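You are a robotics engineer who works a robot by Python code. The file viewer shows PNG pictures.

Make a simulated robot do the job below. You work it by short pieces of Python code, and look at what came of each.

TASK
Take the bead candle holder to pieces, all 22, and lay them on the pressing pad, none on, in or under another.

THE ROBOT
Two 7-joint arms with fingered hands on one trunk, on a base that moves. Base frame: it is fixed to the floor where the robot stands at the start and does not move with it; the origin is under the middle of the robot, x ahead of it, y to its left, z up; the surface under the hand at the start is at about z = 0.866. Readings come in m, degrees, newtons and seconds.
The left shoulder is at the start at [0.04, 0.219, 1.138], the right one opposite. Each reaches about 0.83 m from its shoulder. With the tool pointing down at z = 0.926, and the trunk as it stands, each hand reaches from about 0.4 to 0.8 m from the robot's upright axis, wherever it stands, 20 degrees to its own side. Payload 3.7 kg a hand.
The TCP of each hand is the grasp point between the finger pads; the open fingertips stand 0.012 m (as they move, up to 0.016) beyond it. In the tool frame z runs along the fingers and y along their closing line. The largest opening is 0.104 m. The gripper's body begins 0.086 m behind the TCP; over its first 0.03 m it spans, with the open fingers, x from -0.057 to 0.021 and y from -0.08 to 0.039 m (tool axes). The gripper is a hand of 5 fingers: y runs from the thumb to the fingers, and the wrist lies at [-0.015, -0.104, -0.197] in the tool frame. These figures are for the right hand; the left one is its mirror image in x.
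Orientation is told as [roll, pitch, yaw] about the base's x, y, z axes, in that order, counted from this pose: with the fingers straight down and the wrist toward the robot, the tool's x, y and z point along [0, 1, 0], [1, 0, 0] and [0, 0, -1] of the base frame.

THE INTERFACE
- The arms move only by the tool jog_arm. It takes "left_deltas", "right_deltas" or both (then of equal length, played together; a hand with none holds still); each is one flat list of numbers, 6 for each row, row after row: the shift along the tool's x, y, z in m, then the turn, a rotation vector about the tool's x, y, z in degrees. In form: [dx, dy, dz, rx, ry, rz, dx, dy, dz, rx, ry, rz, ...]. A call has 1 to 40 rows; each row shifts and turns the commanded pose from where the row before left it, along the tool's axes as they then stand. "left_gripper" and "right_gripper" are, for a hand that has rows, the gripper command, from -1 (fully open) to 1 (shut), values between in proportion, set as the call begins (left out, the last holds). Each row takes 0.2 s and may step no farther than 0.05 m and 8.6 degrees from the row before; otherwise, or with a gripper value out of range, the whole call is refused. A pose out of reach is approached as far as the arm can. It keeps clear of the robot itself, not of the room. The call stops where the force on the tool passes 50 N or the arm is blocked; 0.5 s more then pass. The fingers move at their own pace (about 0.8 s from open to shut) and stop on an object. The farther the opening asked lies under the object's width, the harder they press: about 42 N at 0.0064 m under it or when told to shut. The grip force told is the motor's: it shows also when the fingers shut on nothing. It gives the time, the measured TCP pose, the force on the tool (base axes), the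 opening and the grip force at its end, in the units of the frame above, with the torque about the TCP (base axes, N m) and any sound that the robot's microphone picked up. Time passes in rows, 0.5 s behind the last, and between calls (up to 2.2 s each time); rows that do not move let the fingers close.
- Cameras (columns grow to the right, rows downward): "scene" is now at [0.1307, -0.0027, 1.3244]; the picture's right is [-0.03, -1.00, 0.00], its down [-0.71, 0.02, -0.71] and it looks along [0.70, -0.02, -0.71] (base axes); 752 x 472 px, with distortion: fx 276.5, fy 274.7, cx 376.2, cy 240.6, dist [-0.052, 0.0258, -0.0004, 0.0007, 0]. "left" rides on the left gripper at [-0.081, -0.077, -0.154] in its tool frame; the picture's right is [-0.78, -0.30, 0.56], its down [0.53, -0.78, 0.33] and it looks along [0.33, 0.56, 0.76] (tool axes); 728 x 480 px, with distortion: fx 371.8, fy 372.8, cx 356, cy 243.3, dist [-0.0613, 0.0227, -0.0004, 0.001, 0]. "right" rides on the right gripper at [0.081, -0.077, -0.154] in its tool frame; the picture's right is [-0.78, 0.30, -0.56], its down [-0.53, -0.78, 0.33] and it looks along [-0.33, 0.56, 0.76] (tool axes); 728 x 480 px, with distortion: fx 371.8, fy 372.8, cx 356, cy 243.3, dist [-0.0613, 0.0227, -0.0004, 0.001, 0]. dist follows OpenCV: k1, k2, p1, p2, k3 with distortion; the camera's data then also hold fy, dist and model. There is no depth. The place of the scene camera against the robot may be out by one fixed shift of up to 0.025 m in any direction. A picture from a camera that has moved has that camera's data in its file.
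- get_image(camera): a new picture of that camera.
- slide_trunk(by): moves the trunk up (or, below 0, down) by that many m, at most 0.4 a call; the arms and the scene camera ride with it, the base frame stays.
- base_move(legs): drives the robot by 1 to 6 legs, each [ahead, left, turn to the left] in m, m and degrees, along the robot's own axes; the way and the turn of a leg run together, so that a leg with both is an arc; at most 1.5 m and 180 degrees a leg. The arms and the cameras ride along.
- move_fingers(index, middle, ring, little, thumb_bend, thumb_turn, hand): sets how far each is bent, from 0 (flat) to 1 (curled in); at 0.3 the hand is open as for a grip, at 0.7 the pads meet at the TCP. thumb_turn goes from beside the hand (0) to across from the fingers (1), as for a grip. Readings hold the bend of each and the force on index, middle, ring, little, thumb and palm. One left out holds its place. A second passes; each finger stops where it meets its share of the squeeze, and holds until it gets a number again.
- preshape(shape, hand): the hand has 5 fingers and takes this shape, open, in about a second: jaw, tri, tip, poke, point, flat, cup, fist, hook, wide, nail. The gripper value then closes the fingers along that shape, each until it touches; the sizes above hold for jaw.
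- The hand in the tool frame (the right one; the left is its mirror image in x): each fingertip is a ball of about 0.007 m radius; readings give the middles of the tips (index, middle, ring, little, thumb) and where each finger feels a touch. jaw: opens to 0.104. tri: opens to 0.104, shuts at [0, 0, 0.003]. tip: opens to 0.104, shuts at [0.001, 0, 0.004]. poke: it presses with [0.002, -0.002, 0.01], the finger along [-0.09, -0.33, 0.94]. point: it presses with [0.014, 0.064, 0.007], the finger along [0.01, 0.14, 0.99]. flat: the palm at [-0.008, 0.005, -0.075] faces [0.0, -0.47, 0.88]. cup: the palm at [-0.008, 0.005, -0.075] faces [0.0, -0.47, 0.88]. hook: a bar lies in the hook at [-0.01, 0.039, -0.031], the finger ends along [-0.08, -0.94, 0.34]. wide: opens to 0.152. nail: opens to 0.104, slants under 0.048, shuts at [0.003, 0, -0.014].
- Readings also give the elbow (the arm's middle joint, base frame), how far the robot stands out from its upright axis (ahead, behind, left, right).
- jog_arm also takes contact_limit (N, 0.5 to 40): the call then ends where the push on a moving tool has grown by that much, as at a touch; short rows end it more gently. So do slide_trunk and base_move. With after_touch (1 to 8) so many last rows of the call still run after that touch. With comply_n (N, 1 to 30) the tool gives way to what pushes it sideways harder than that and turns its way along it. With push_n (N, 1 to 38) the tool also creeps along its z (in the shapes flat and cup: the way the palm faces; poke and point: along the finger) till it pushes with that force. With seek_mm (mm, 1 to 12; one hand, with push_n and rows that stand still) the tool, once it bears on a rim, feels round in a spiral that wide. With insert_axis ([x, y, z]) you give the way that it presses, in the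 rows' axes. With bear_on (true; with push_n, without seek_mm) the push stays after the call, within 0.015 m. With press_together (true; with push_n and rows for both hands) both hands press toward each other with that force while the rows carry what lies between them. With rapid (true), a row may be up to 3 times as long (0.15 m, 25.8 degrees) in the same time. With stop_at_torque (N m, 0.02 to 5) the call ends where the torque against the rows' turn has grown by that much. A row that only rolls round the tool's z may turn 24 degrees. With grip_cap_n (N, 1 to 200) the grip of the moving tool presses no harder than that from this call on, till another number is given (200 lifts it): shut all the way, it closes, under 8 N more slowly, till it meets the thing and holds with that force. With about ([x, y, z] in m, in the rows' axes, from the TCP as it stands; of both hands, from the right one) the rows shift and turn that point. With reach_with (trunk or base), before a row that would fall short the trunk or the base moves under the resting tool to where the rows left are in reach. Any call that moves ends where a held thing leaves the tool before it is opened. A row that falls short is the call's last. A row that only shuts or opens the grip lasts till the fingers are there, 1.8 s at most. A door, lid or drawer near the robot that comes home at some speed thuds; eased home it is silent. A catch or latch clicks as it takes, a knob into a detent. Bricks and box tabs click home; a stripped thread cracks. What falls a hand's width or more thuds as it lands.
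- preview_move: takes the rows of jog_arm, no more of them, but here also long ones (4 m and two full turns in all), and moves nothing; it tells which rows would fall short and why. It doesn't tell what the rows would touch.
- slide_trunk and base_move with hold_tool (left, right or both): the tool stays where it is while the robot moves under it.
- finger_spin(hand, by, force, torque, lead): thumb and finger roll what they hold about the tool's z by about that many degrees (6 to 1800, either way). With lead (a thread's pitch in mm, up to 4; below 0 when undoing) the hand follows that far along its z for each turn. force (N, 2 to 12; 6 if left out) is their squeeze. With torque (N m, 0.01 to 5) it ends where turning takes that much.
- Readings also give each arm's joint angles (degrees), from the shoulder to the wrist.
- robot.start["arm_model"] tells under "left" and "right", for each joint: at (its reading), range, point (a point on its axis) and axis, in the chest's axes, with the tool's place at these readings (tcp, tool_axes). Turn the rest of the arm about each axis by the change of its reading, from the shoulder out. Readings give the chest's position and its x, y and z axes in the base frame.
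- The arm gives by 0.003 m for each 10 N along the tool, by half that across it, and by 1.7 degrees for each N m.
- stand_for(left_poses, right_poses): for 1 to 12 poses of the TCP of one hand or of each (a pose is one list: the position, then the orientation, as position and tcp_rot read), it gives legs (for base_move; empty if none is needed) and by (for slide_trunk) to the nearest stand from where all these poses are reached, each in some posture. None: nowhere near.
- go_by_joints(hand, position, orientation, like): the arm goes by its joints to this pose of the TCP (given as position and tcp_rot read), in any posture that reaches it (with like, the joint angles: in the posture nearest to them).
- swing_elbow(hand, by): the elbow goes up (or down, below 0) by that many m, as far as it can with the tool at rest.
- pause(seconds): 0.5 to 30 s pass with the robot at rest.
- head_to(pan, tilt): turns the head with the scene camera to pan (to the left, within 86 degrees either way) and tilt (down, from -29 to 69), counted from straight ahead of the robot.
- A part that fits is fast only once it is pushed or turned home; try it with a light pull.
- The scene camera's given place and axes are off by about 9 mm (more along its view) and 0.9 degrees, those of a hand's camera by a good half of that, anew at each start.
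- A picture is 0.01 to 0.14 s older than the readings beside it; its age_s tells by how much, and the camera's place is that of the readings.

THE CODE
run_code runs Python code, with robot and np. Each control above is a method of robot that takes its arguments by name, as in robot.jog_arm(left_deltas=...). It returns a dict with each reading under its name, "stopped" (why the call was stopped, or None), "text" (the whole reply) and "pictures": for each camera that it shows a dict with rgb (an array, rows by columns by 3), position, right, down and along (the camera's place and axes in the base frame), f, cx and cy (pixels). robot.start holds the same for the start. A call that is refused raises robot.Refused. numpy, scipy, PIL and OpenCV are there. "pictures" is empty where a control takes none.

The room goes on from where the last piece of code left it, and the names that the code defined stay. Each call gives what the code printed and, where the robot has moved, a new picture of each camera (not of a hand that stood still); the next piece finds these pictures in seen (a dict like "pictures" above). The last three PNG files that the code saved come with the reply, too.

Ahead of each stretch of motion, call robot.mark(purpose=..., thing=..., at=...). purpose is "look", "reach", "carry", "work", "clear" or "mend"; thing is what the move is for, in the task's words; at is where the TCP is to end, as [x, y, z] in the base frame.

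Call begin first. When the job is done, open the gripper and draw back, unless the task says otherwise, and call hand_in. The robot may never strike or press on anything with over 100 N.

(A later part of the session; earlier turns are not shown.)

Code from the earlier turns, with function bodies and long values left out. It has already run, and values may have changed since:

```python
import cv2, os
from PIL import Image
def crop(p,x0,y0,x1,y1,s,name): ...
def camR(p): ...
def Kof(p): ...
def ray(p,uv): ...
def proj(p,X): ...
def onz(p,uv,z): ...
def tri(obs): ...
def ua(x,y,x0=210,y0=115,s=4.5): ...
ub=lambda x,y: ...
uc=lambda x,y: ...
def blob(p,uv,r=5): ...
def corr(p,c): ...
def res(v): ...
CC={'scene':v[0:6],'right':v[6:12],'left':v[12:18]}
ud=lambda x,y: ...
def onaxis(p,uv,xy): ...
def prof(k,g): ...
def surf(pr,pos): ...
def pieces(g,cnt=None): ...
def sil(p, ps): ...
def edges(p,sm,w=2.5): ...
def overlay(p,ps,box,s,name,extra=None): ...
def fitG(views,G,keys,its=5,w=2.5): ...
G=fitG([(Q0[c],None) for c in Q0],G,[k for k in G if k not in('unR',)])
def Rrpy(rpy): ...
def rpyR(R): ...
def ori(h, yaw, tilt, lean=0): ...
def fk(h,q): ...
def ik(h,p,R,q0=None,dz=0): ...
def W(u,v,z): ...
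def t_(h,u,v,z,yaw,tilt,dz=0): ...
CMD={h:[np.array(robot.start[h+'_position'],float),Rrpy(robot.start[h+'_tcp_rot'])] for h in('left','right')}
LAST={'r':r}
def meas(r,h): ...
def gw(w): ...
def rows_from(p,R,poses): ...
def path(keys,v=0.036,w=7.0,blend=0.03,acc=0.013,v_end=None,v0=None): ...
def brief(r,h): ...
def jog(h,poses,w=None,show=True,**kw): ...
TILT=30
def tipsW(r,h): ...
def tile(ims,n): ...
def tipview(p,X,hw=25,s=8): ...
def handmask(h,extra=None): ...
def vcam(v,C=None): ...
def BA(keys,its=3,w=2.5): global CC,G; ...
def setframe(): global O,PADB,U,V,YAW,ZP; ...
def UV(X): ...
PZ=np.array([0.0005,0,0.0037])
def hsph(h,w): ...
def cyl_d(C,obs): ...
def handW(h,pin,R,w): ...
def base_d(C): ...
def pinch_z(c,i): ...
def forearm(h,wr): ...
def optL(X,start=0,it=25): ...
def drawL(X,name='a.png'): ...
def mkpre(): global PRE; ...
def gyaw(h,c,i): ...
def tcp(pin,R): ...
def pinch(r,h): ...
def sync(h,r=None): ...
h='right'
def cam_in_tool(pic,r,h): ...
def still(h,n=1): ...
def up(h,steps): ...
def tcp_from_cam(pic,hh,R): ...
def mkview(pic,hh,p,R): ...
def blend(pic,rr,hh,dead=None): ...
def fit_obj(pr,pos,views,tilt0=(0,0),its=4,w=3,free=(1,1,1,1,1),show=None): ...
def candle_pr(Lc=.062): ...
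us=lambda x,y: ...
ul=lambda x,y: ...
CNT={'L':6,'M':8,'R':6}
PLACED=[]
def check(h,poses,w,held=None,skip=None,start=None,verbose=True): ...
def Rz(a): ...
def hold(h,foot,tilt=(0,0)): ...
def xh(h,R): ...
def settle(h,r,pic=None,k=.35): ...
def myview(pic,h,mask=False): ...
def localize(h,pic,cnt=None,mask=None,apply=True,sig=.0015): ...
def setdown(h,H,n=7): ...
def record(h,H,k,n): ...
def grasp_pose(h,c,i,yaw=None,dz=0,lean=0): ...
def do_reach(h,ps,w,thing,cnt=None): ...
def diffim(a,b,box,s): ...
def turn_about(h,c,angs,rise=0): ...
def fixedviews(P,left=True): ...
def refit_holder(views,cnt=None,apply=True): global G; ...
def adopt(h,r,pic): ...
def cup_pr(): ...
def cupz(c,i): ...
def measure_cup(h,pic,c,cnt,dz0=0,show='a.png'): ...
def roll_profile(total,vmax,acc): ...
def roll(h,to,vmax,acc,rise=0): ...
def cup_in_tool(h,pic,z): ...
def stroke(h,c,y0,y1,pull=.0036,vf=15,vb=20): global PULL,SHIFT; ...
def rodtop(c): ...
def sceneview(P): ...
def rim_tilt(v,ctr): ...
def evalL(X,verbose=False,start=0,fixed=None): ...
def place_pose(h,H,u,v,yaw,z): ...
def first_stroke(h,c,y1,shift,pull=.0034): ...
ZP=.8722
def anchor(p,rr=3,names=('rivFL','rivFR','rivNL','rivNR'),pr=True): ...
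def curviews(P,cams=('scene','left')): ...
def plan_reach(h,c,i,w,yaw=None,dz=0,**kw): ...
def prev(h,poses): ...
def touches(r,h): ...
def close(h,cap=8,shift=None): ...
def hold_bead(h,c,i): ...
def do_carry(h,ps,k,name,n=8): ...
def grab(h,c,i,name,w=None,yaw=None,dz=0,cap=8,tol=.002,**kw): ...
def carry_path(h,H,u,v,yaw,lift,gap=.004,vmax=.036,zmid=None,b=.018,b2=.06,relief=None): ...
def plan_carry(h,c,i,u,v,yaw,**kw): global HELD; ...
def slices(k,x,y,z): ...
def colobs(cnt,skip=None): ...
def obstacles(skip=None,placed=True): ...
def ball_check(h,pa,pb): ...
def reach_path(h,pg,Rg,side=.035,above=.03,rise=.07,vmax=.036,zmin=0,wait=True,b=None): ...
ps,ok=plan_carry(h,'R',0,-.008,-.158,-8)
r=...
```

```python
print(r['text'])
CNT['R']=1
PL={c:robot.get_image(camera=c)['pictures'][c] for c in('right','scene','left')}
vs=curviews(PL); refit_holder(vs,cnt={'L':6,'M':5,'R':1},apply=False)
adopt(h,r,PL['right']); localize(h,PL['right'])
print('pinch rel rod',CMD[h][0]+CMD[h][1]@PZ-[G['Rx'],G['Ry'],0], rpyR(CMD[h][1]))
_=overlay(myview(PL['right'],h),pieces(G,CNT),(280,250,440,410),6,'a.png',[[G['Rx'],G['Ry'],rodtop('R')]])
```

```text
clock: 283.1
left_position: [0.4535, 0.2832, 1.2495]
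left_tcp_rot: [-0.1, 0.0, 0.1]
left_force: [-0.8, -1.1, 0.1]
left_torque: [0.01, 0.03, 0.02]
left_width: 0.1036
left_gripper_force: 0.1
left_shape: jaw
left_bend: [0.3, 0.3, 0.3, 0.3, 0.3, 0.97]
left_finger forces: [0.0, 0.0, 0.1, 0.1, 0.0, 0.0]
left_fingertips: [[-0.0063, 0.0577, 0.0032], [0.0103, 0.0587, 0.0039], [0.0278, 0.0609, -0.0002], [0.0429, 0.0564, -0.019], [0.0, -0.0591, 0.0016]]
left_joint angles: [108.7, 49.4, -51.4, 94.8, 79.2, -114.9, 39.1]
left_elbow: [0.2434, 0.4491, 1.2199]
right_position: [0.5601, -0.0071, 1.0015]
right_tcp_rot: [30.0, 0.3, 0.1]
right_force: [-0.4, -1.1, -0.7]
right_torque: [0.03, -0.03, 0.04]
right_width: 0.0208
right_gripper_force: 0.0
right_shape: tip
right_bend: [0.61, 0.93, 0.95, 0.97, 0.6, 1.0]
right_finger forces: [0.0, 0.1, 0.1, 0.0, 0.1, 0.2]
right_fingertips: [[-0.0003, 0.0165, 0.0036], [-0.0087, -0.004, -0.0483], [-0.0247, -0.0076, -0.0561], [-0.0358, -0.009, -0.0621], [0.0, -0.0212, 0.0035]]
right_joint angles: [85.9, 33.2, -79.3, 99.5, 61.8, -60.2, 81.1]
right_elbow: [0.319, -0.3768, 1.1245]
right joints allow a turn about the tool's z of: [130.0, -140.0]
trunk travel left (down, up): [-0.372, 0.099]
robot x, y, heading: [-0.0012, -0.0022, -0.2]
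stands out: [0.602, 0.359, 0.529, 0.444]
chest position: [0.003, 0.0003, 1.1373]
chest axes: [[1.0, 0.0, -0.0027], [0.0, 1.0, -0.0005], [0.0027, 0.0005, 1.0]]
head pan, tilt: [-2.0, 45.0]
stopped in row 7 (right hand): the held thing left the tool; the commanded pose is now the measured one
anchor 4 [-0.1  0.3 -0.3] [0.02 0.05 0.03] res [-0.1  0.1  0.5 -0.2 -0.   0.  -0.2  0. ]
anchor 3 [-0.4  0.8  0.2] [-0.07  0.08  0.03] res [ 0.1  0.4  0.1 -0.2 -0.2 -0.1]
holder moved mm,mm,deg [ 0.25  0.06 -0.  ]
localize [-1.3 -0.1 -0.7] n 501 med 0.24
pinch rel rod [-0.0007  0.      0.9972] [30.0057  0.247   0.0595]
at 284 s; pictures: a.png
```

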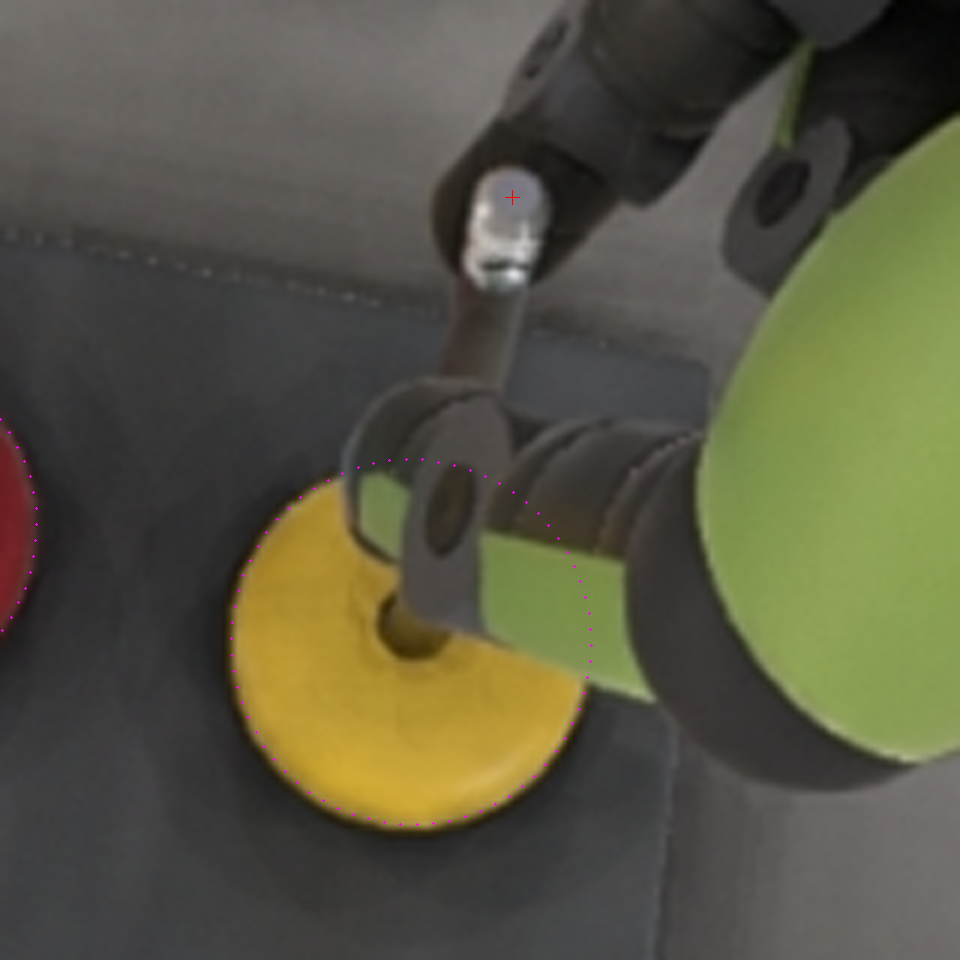

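```python
pg,Rg=grasp_pose(h,'R',0,dz=.0008)
robot.mark(purpose='mend',thing='yellow disc bead',at=list(pg))
ps=still(h,1)+path([CMD[h],(pg,Rg)],v=.024,acc=.009,v_end=.003)
r=jog(h,ps,w=.057); pic=robot.get_image(camera=h)['pictures'][h]; settle(h,r,pic); localize(h,pic); print(CMD[h][0]-pg)
r=jog(h,still(h,4),w=0,grip_cap_n=12)
pic2=robot.get_image(camera=h)['pictures'][h]
def gm(p): return dict(p,rgb=(255*(p['rgb']/255.)**.6).astype(np.uint8))
Image.fromarray(tile([overlay(gm(pic),None,(290,220,440,410),4,None),overlay(gm(pic2),None,(290,220,440,410),4,None)],2)).save('a.png')
```

```text
t 286.1 stop None | p [ 0.5591 -0.0073  0.9073] rot [30.0, -0.2, 0.1] dcmd [ 0.5  0.1 -0.6] [ 0.  -0.2  0.1] 
   F [1.3, -0.7, 1.4] T [0.01, 0.03, 0.02] w 0.0571 gf 0.0 ff [0.0, 0.0, 0.0, 0.1, 1.1, 0.0] 
   tips [-0.0004  0.036   0.0037] [ 0.     -0.0382  0.0018] q [76.9, 33.3, -83.8, 98.7, 50.6, -52.1, 84.5]
   >> right_touch: [-, -, -, -, [-0.0056, -0.0396, 0.0117]]
   >> right joints allow a turn about the tool's z of: [130.0, -30.0]
pose err [ 0.5  0.  -0.8]
localize [-0.2 -0.  -0.1] n 429 med 0.49
[-0.     -0.     -0.0004]
t 287.4 stop None | p [ 0.5591 -0.0073  0.9076] rot [29.9, -0.1, 0.2] dcmd [0.5 0.1 0. ] [-0.1 -0.1  0.2] 
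   F [0.2, -0.1, 0.9] T [0.01, 0.03, -0.05] w 0.0386 gf 5.1 ff [7.4, 0.1, 0.0, 0.0, 7.5, 0.0] 
   tips [0.0002 0.0241 0.0034] [ 0.0011 -0.0291  0.0034] q [76.9, 33.2, -83.8, 98.6, 50.8, -52.2, 84.5]
   >> right_touch: [[0.0004, 0.0189, 0.0037], -, -, -, [-0.0007, -0.025, 0.0042]]
   >> right joints allow a turn about the tool's z of: [130.0, -30.0]
at 287 s; pictures: scene, right, a.png
```

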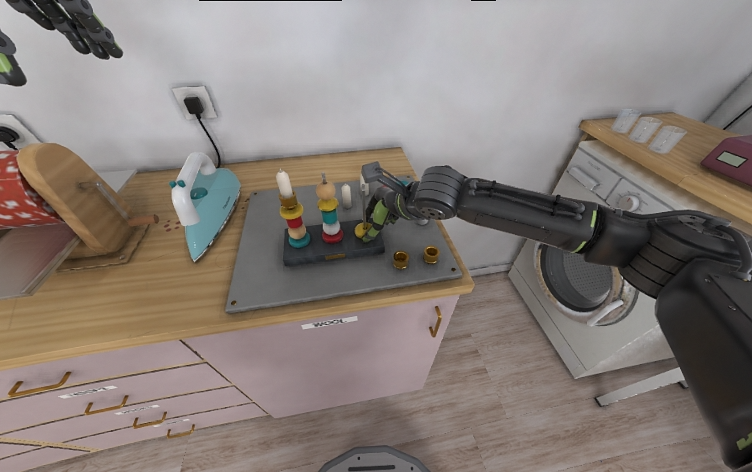

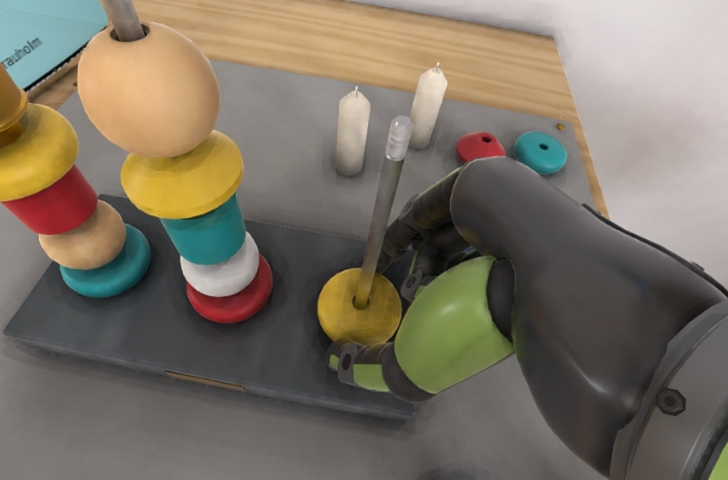

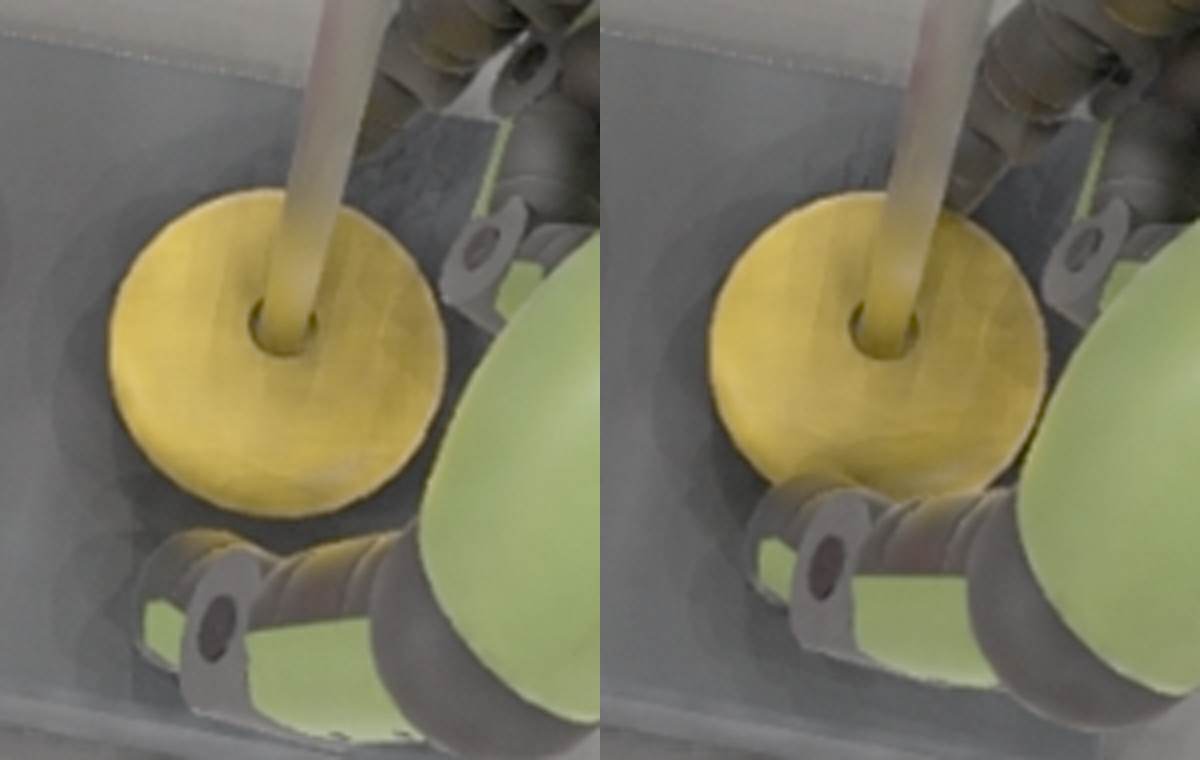

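```python
HELD=hold_bead(h,'R',0); TG=[CMD[h][0].copy(),CMD[h][1].copy()]
robot.mark(purpose='carry',thing='yellow disc bead',at=list(W(-.008,-.158,ZP+.012)))
r=jog(h,still(h,2)+up(h,[.002,.004,.006,.006,.004]))
pic3=robot.get_image(camera=h)['pictures'][h]
Image.fromarray(tile([overlay(gm(pic2),None,(290,220,440,410),4,None),overlay(gm(pic3),None,(290,220,440,410),4,None)],2)).save('a.png')
```

```text
t 289.3 stop stopped in row 7 (right hand): the held thing left the tool; the commanded pose is now the measured one | p [ 0.5613 -0.0084  0.9264] rot [29.9, -0.2, 0.2] dcmd [0. 0. 0.] [0. 0. 0.] 
   F [0.7, 0.2, -0.3] T [0.02, 0.0, -0.01] w 0.0167 gf 0.2 ff [0.0, 0.0, 0.0, 0.0, 0.1, 0.1] 
   tips [-0.0004  0.0142  0.0044] [ 0.     -0.0173  0.0027] q [78.3, 33.4, -82.8, 99.2, 52.6, -53.8, 83.8]
   >> right joints allow a turn about the tool's z of: [130.0, -30.0]
   >> stopped in row 7 (right hand): the held thing left the tool; the commanded pose is now the measured one
at 290 s; pictures: scene, right, a.png
```

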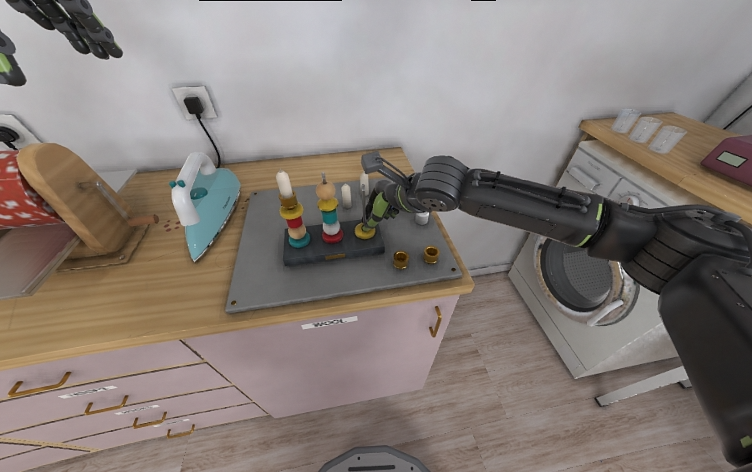

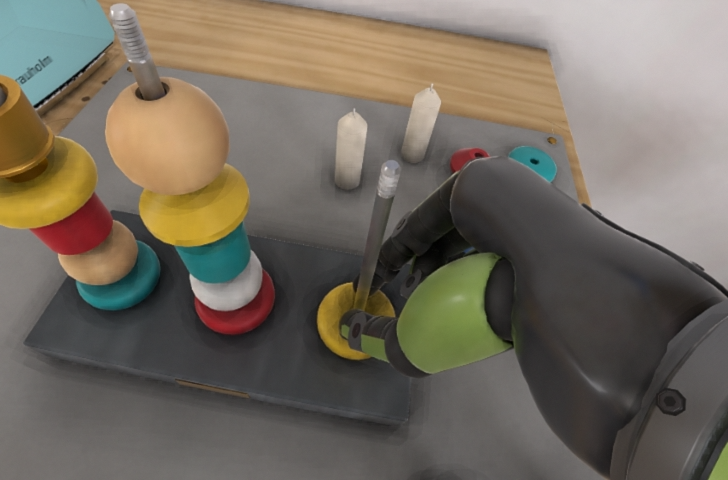

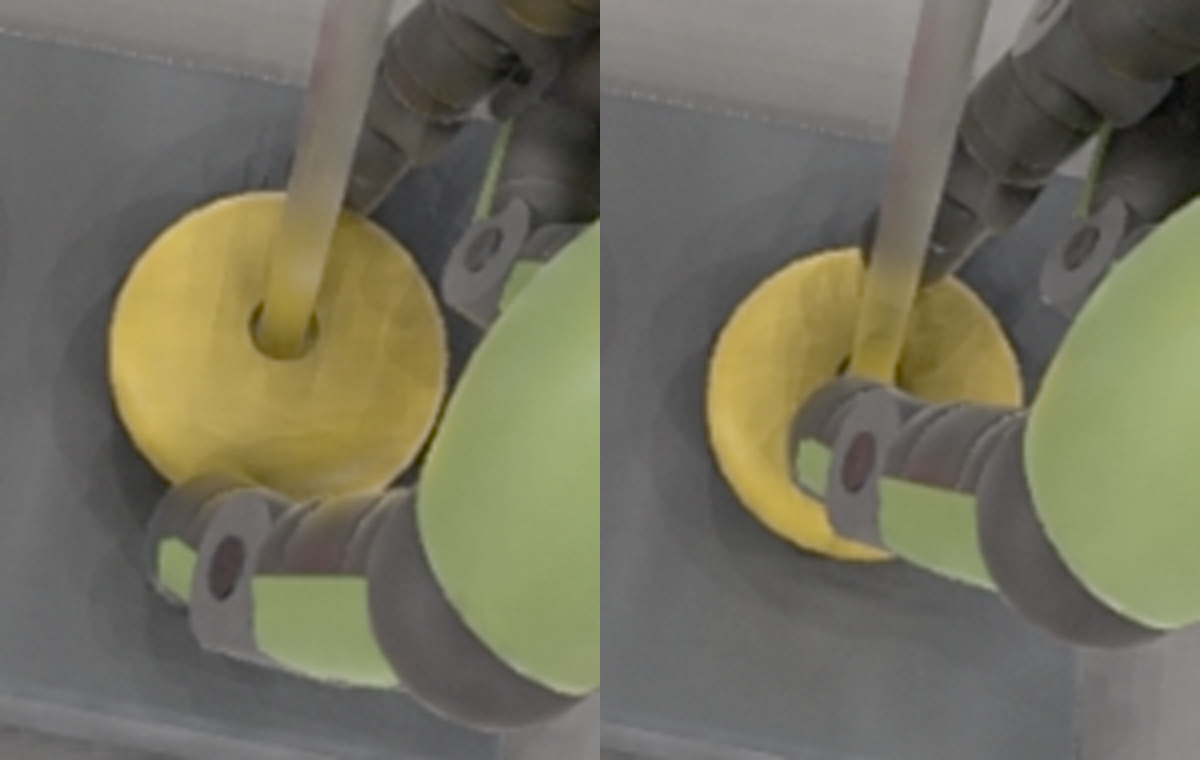

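```python
adopt(h,r,pic3); localize(h,pic3)
robot.mark(purpose='mend',thing='yellow disc bead',at=list(pg))
r=robot.preshape(shape='nail',hand=h); LAST['r']=r; brief(r,h); print(r[h+'_fingertips'],r[h+'_bend'])
R_=ori(h,0,TILT); p_=np.r_[pg[:2],CMD[h][0][2]]
r=jog(h,[(p_,R_)]*2,w=.05); print(r[h+'_fingertips'],r[h+'_bend'])
PM={c:robot.get_image(camera=c)['pictures'][c] for c in('right','scene','left')}
overlay(gm(myview(PM['right'],h)),None,(280,190,480,420),4,'a.png',tipsW(r,h))
_=overlay(gm(PM['left']),None,(630,90,728,220),7,'b.png')
```

```text
localize [-1.3  0.1 -1.5] n 450 med 0.42
t 290.6 stop None | p [ 0.5612 -0.0082  0.9264] rot [29.9, -0.2, 0.2] dcmd [ 1.7 -0.6  3. ] [-0.    0.01  0.05] 
   F [-0.2, -1.2, 0.4] T [-0.02, -0.01, 0.05] w 0.0975 gf 0.1 ff [0.0, 0.0, 0.0, 0.0, 0.0, 0.0] 
   tips [0.0003 0.0532 0.0039] [-0.0004 -0.0571  0.0018] q [78.3, 33.4, -82.8, 99.2, 52.6, -53.8, 83.8]
[[0.0003, 0.0532, 0.0039], [-0.0087, -0.004, -0.0479], [-0.0252, -0.0065, -0.0558], [-0.0374, -0.0083, -0.0616], [-0.0004, -0.0571, 0.0018]] [0.33, 0.93, 0.95, 0.96, 0.32, 0.98]
t 291.6 stop None | p [ 0.558  -0.0069  0.9242] rot [29.9, -0.2, 0.2] dcmd [-0.6  0.5  0.8] [-0.1 -0.2  0.2] 
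   F [1.2, 0.2, 0.2] T [-0.02, 0.02, -0.03] w 0.0562 gf 2.9 ff [0.0, 0.0, 0.0, 0.0, 0.0, 0.0] 
   tips [ 0.0004  0.0328 -0.0053] [ 0.0019 -0.0329 -0.008 ] q [78.3, 33.3, -82.8, 99.4, 52.4, -53.9, 84.0]
   >> right joints allow a turn about the tool's z of: [130.0, -30.0]
[[0.0004, 0.0328, -0.0053], [-0.0087, -0.004, -0.0479], [-0.0252, -0.0065, -0.0558], [-0.0374, -0.0083, -0.0616], [0.0019, -0.0329, -0.008]] [0.54, 0.93, 0.95, 0.96, 0.39, 1.0]
at 292 s; pictures: scene, right, a.png, b.png
```

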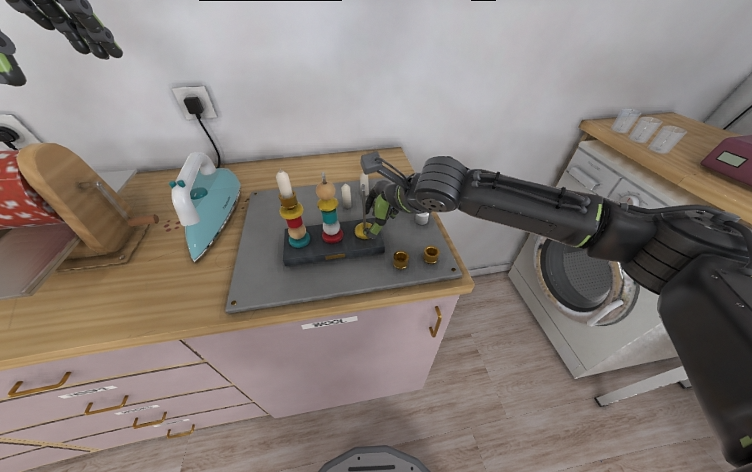

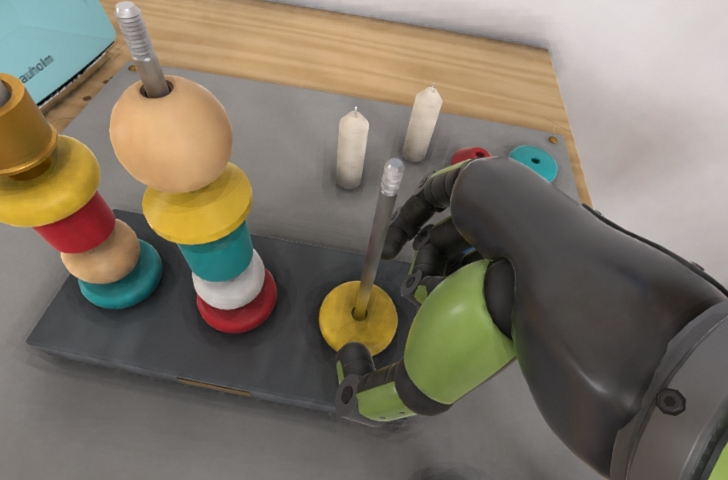

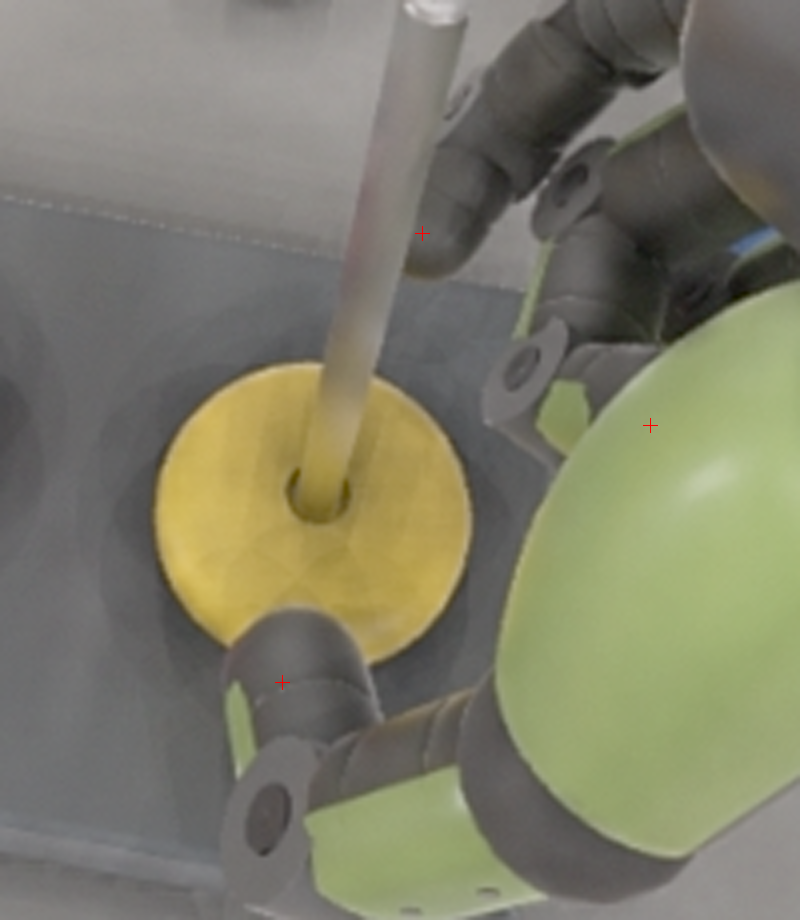

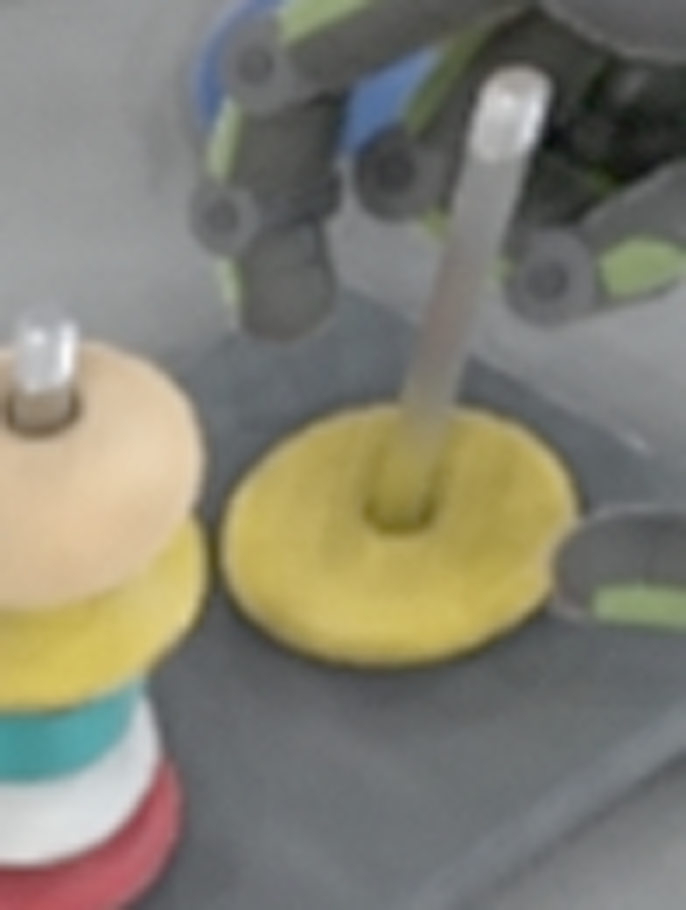

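```python
PN={c:robot.get_image(camera=c)['pictures'][c] for c in('right','scene','left')}
vr=myview(PN['right'],h); vl=anchor(corr(PN['left'],CC['left']),5)
A_=lambda x,y:np.array(ua(x,y,280,190,4)); B_=lambda x,y:np.array(ua(x,y,630,90,7))
for n,a,b in[('mid DIP cap',(522,367),(550,277)),('mid PIP cap',(572,183),(390,175)),('index DIP cap',(457,100),(222,215)),('index tip',(428,228),(283,295)),('thumb tip',(295,660),(603,565))]:
    X,e=tri([(vr,A_(*a)),(vl,B_(*b))]); print(n,np.round(CMD[h][1].T@(X-CMD[h][0]),4),np.round(e,1).tolist())
Image.fromarray(tile([overlay(gm(PM['right']),None,(280,190,480,420),3,None),overlay(gm(PN['right']),None,(280,190,480,420),3,None)],2)).save('a.png')
_=overlay(gm(PN['scene']),None,(335,175,415,255),10,'b.png')
```

```text
anchor 3 [-0.3  0.7  0.1] [-0.07  0.06  0.02] res [ 0.1  0.4  0.1 -0.1 -0.1 -0.1]
mid DIP cap [-0.0025  0.0048 -0.0311] [[0.1, -0.1], [0.0, 0.1]]
mid PIP cap [-0.0052  0.0353 -0.0276] [[-0.6, 0.5], [0.0, -0.4]]
index DIP cap [ 0.0079  0.0466 -0.0156] [[-0.3, 0.3], [0.0, -0.2]]
index tip [ 0.0007  0.0338 -0.006 ] [[0.4, -0.5], [0.0, 0.3]]
thumb tip [-0.0005 -0.0295 -0.0043] [[-0.3, 0.9], [-0.3, -0.3]]
at 292 s; pictures: a.png, b.png
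```

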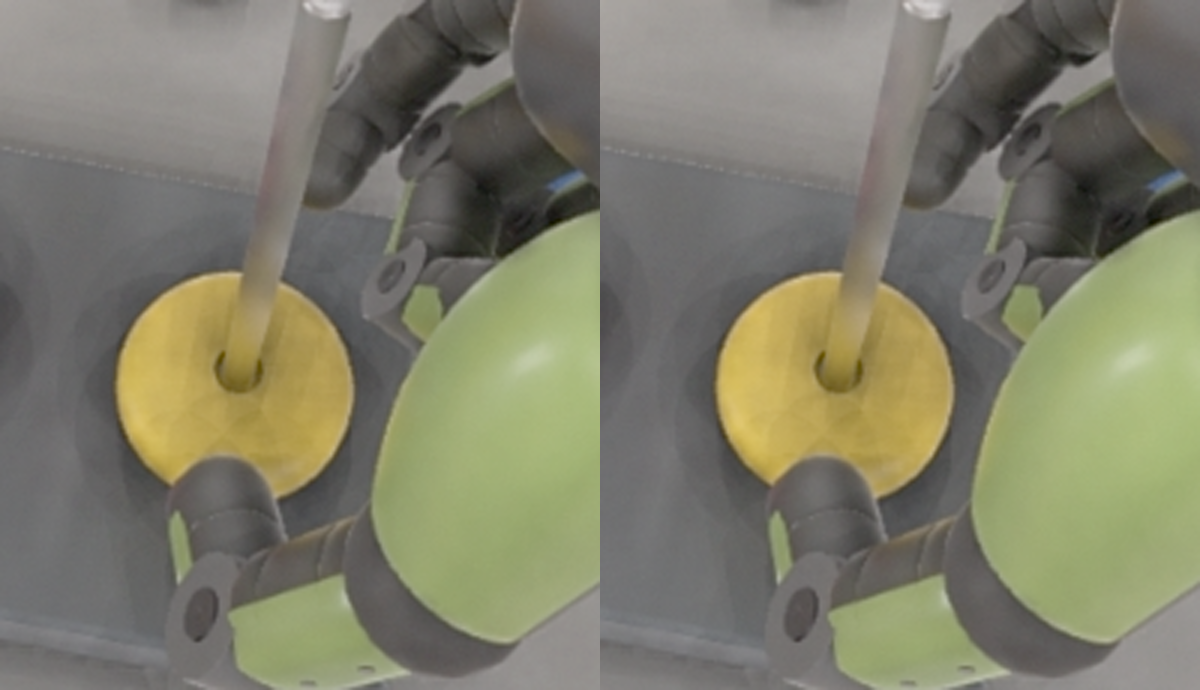

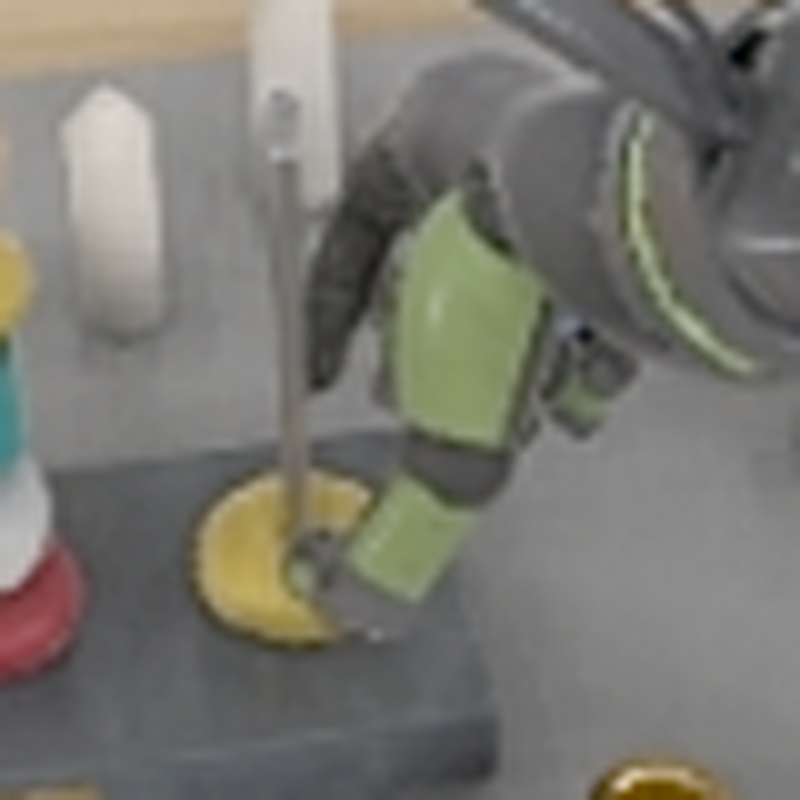

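```python
PNL=np.array([.001,0,-.009])
Rn=ori(h,0,27)
def tcpn(pin,R): return np.asarray(pin,float)-R@PNL
pn=tcpn([G['Rx'],G['Ry'],G['zb']+.008],Rn); print(pn,CMD[h][0])
robot.mark(purpose='mend',thing='yellow disc bead',at=list(pn))
p0=CMD[h][0]; a=np.r_[pn[:2],pn[2]+.014]
ps=[((p0+a)/2,ori(h,0,28.5)),(a,Rn),(a-[0,0,.005],Rn),(a-[0,0,.008],Rn)]
r=jog(h,ps); print(r[h+'_fingertips'])
pic=robot.get_image(camera=h)['pictures'][h]; settle(h,r,pic); localize(h,pic); print(CMD[h][0]-pn)
e=pn-CMD[h][0]; e[2]=0
r=jog(h,[(p+e,R) for p,R in up(h,[-.002]+[-.0015]*6)],contact_limit=1.5)
PO={c:robot.get_image(camera=c)['pictures'][c] for c in('right','scene','left')}
Image.fromarray(tile([overlay(gm(PO['right']),None,(280,190,480,420),4,None),overlay(gm(PO['left']),None,(630,90,728,220),7,None)],2)).save('a.png')
```

```text
[ 0.5586 -0.0019  0.8947] [ 0.5586 -0.0074  0.9234]
t 292.9 stop None | p [ 0.5585 -0.002   0.9016] rot [27.1, 0.0, 0.2] dcmd [-0.1 -0.1  0.9] [0.1 0.  0.2] 
   F [0.1, 1.0, 0.1] T [0.02, 0.02, -0.03] w 0.0499 gf 0.0 ff [0.1, 0.1, 0.1, 0.0, 0.0, 0.0] 
   tips [ 0.0017  0.0316 -0.0124] [ 0.0005 -0.0328 -0.0129] q [77.1, 31.1, -84.2, 97.8, 49.7, -55.1, 84.3]
   >> right joints allow a turn about the tool's z of: [130.0, -30.0]
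[[0.0017, 0.0316, -0.0124], [-0.0095, -0.0039, -0.0474], [-0.0252, -0.0065, -0.0558], [-0.0374, -0.0083, -0.0616], [0.0005, -0.0328, -0.0129]]
pose err [ 0.2 -0.   0.9]
localize [-0.6 -0.   0. ] n 410 med 0.50
[-0.0005 -0.0001  0.0063]
t 295.0 stop stopped in row 7 (right hand): the force on the tool changed by as much as was asked; the commanded pose now lies on the row's line, as far along as the tool got | p [ 0.5582 -0.0018  0.8937] rot [27.0, 0.0, 0.2] dcmd [0. 0. 0.] [0. 0. 0.] 
   F [0.6, -0.4, 1.4] T [0.0, -0.02, 0.02] w 0.0501 gf 0.0 ff [0.0, 1.0, 0.0, 0.0, 0.0, 0.0] 
   tips [ 0.0017  0.0316 -0.0124] [ 0.0005 -0.0328 -0.0129] q [76.1, 31.0, -84.3, 97.4, 48.6, -54.5, 84.4]
   >> right_touch: [-, [-0.0101, 0.0024, -0.0223], -, -, -]
   >> right joints allow a turn about the tool's z of: [130.0, -30.0]
   >> stopped in row 7 (right hand): the force on the tool changed by as much as was asked; the commanded pose now lies on the row's line, as far along as the tool got
at 295 s; pictures: scene, right, a.png
```

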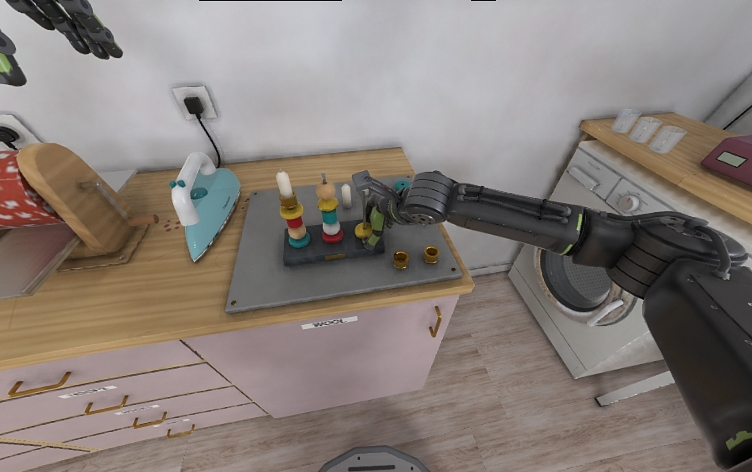

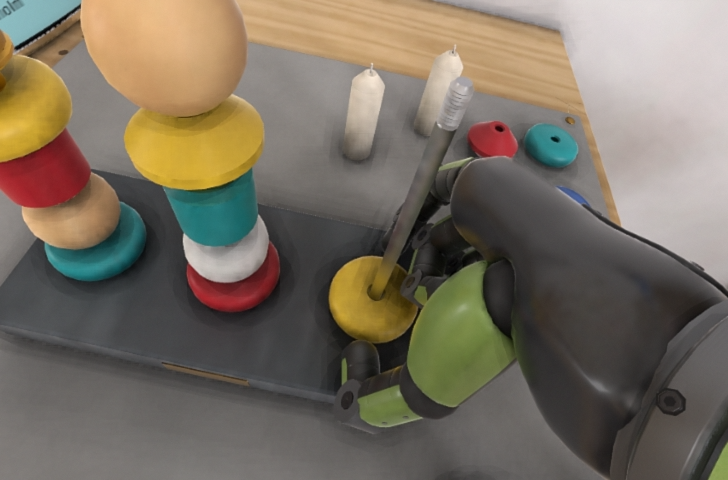

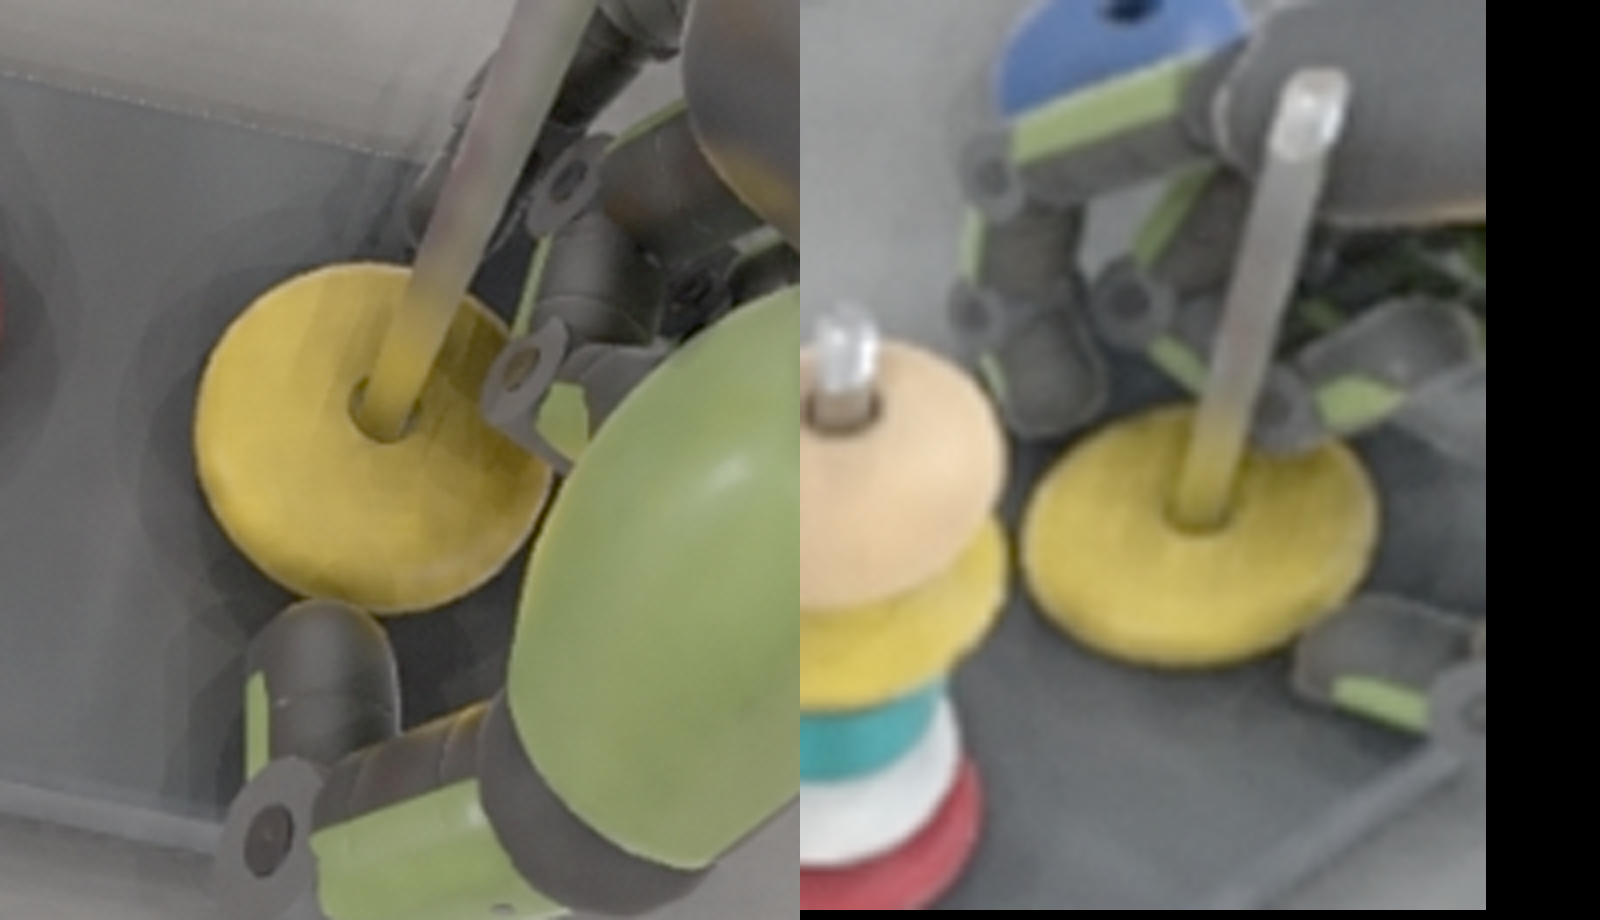

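```python
fs=sorted(os.listdir('pics')); print(len(fs),fs[-30:])
def enh(im):
    g=im.astype(float); lo,hi=np.percentile(g[...,0],[3,99]); return np.clip((g-lo*.6)/(hi-lo*.6)*255,0,255).astype(np.uint8)
rs_=[f for f in fs if 'right' in f and f.endswith('png')][-24:]
ims=[]
for f in rs_:
    im=np.array(Image.open('pics/'+f).convert('RGB')); c=cv2.resize(im[250:390,310:420],None,fx=2,fy=2,interpolation=cv2.INTER_CUBIC)
    cv2.putText(c,f[:3],(2,16),0,.6,(255,255,255),1); ims.append(c)
Image.fromarray(tile(ims,6)).save('a.png')
```

```text
498 ['251_scene.json', '251_scene.png', '252_left.json', '252_left.png', '253_left.json', '253_left.png', '253_right.json', '253_right.png', '253_scene.json', '253_scene.png', '254_right.json', '254_right.png', '255_scene.json', '255_scene.png', '256_left.json', '256_left.png', '258_right.json', '258_right.png', '260_right.json', '260_right.png', '261_scene.json', '261_scene.png', '262_left.json', '262_left.png', '263_left.json', '263_left.png', '263_right.json', '263_right.png', '263_scene.json', '263_scene.png']
at 295 s; pictures: a.png
```

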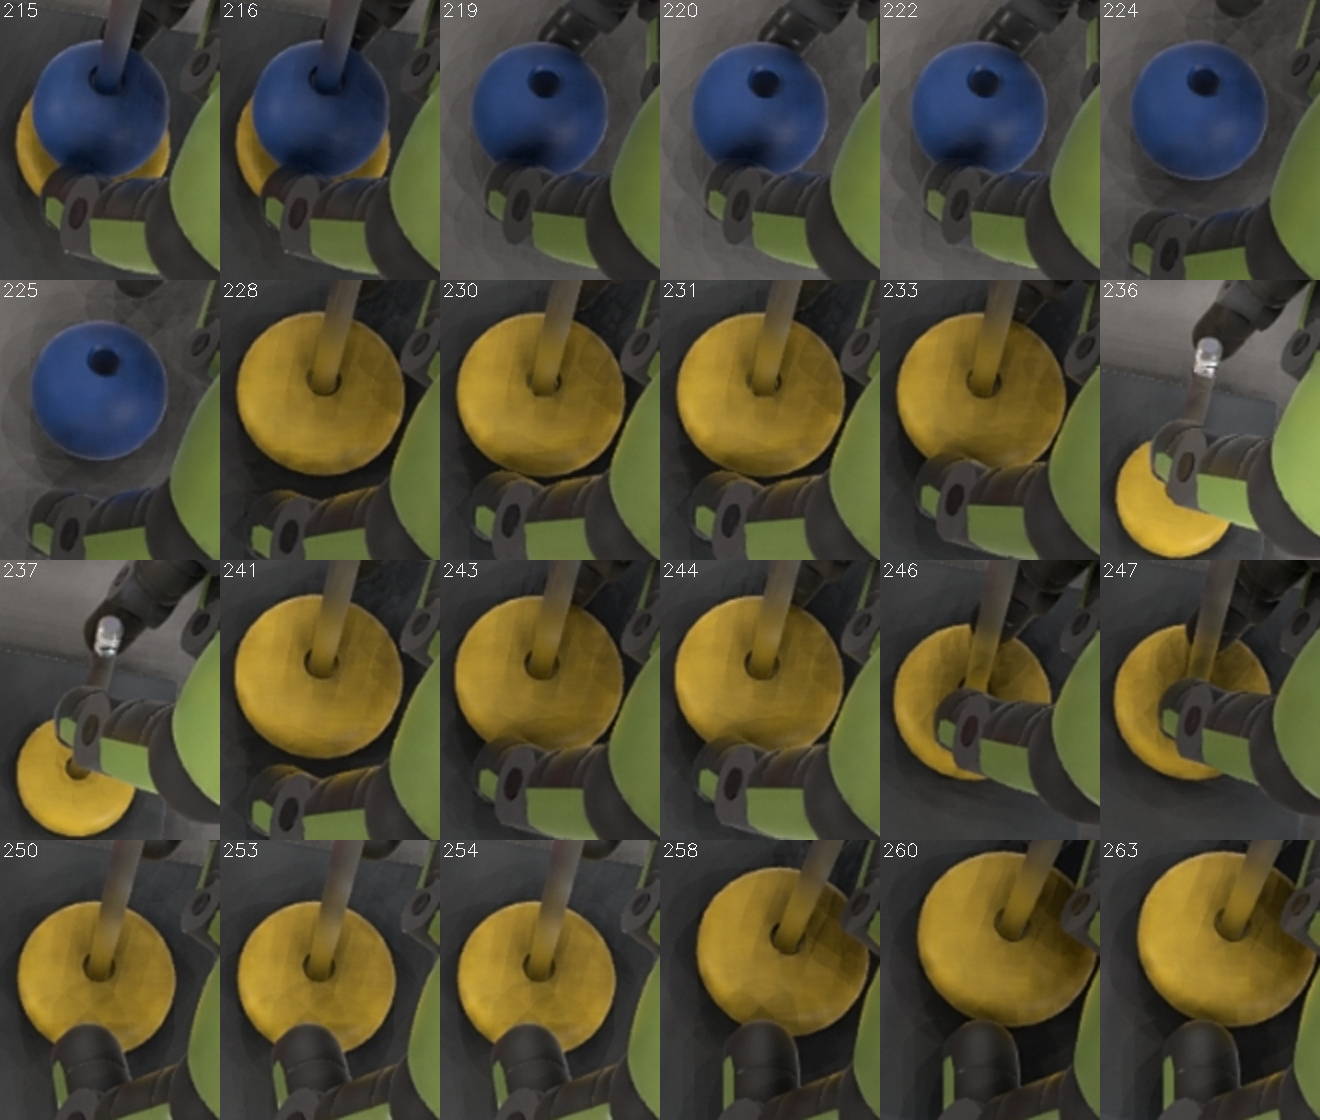

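```python
ims=[]
for f,c in [('228',(362,301)),('233',(362,301)),('241',(361,302)),('243',(361,302)),('250',(360,313)),('263',(376,292))]:
    im=np.array(Image.open('pics/%s_right.png'%f).convert('RGB'))[c[1]-18:c[1]+18,c[0]-18:c[0]+18]
    g=cv2.resize(enh(im),None,fx=11,fy=11,interpolation=cv2.INTER_CUBIC); cv2.putText(g,f,(2,16),0,.6,(0,0,0),1); ims.append(g)
Image.fromarray(tile(ims,3)).save('a.png')
ims=[]
for f,c in [('228',(360,306)),('241',(359,307)),('250',(358,318))]:
    im=np.array(Image.open('pics/%s_right.png'%f).convert('RGB'))[c[1]-45:c[1]+45,c[0]-45:c[0]+45,0].astype(np.float32)
    hp=im-cv2.GaussianBlur(im,(0,0),4); ims.append(cv2.cvtColor(cv2.resize(np.clip(128+cv2.GaussianBlur(hp,(0,0),.7)*18,0,255).astype(np.uint8),None,fx=5,fy=5,interpolation=cv2.INTER_CUBIC),cv2.COLOR_GRAY2RGB))
Image.fromarray(tile(ims,3)).save('b.png')
```

```text
at 295 s; pictures: a.png, b.png
```

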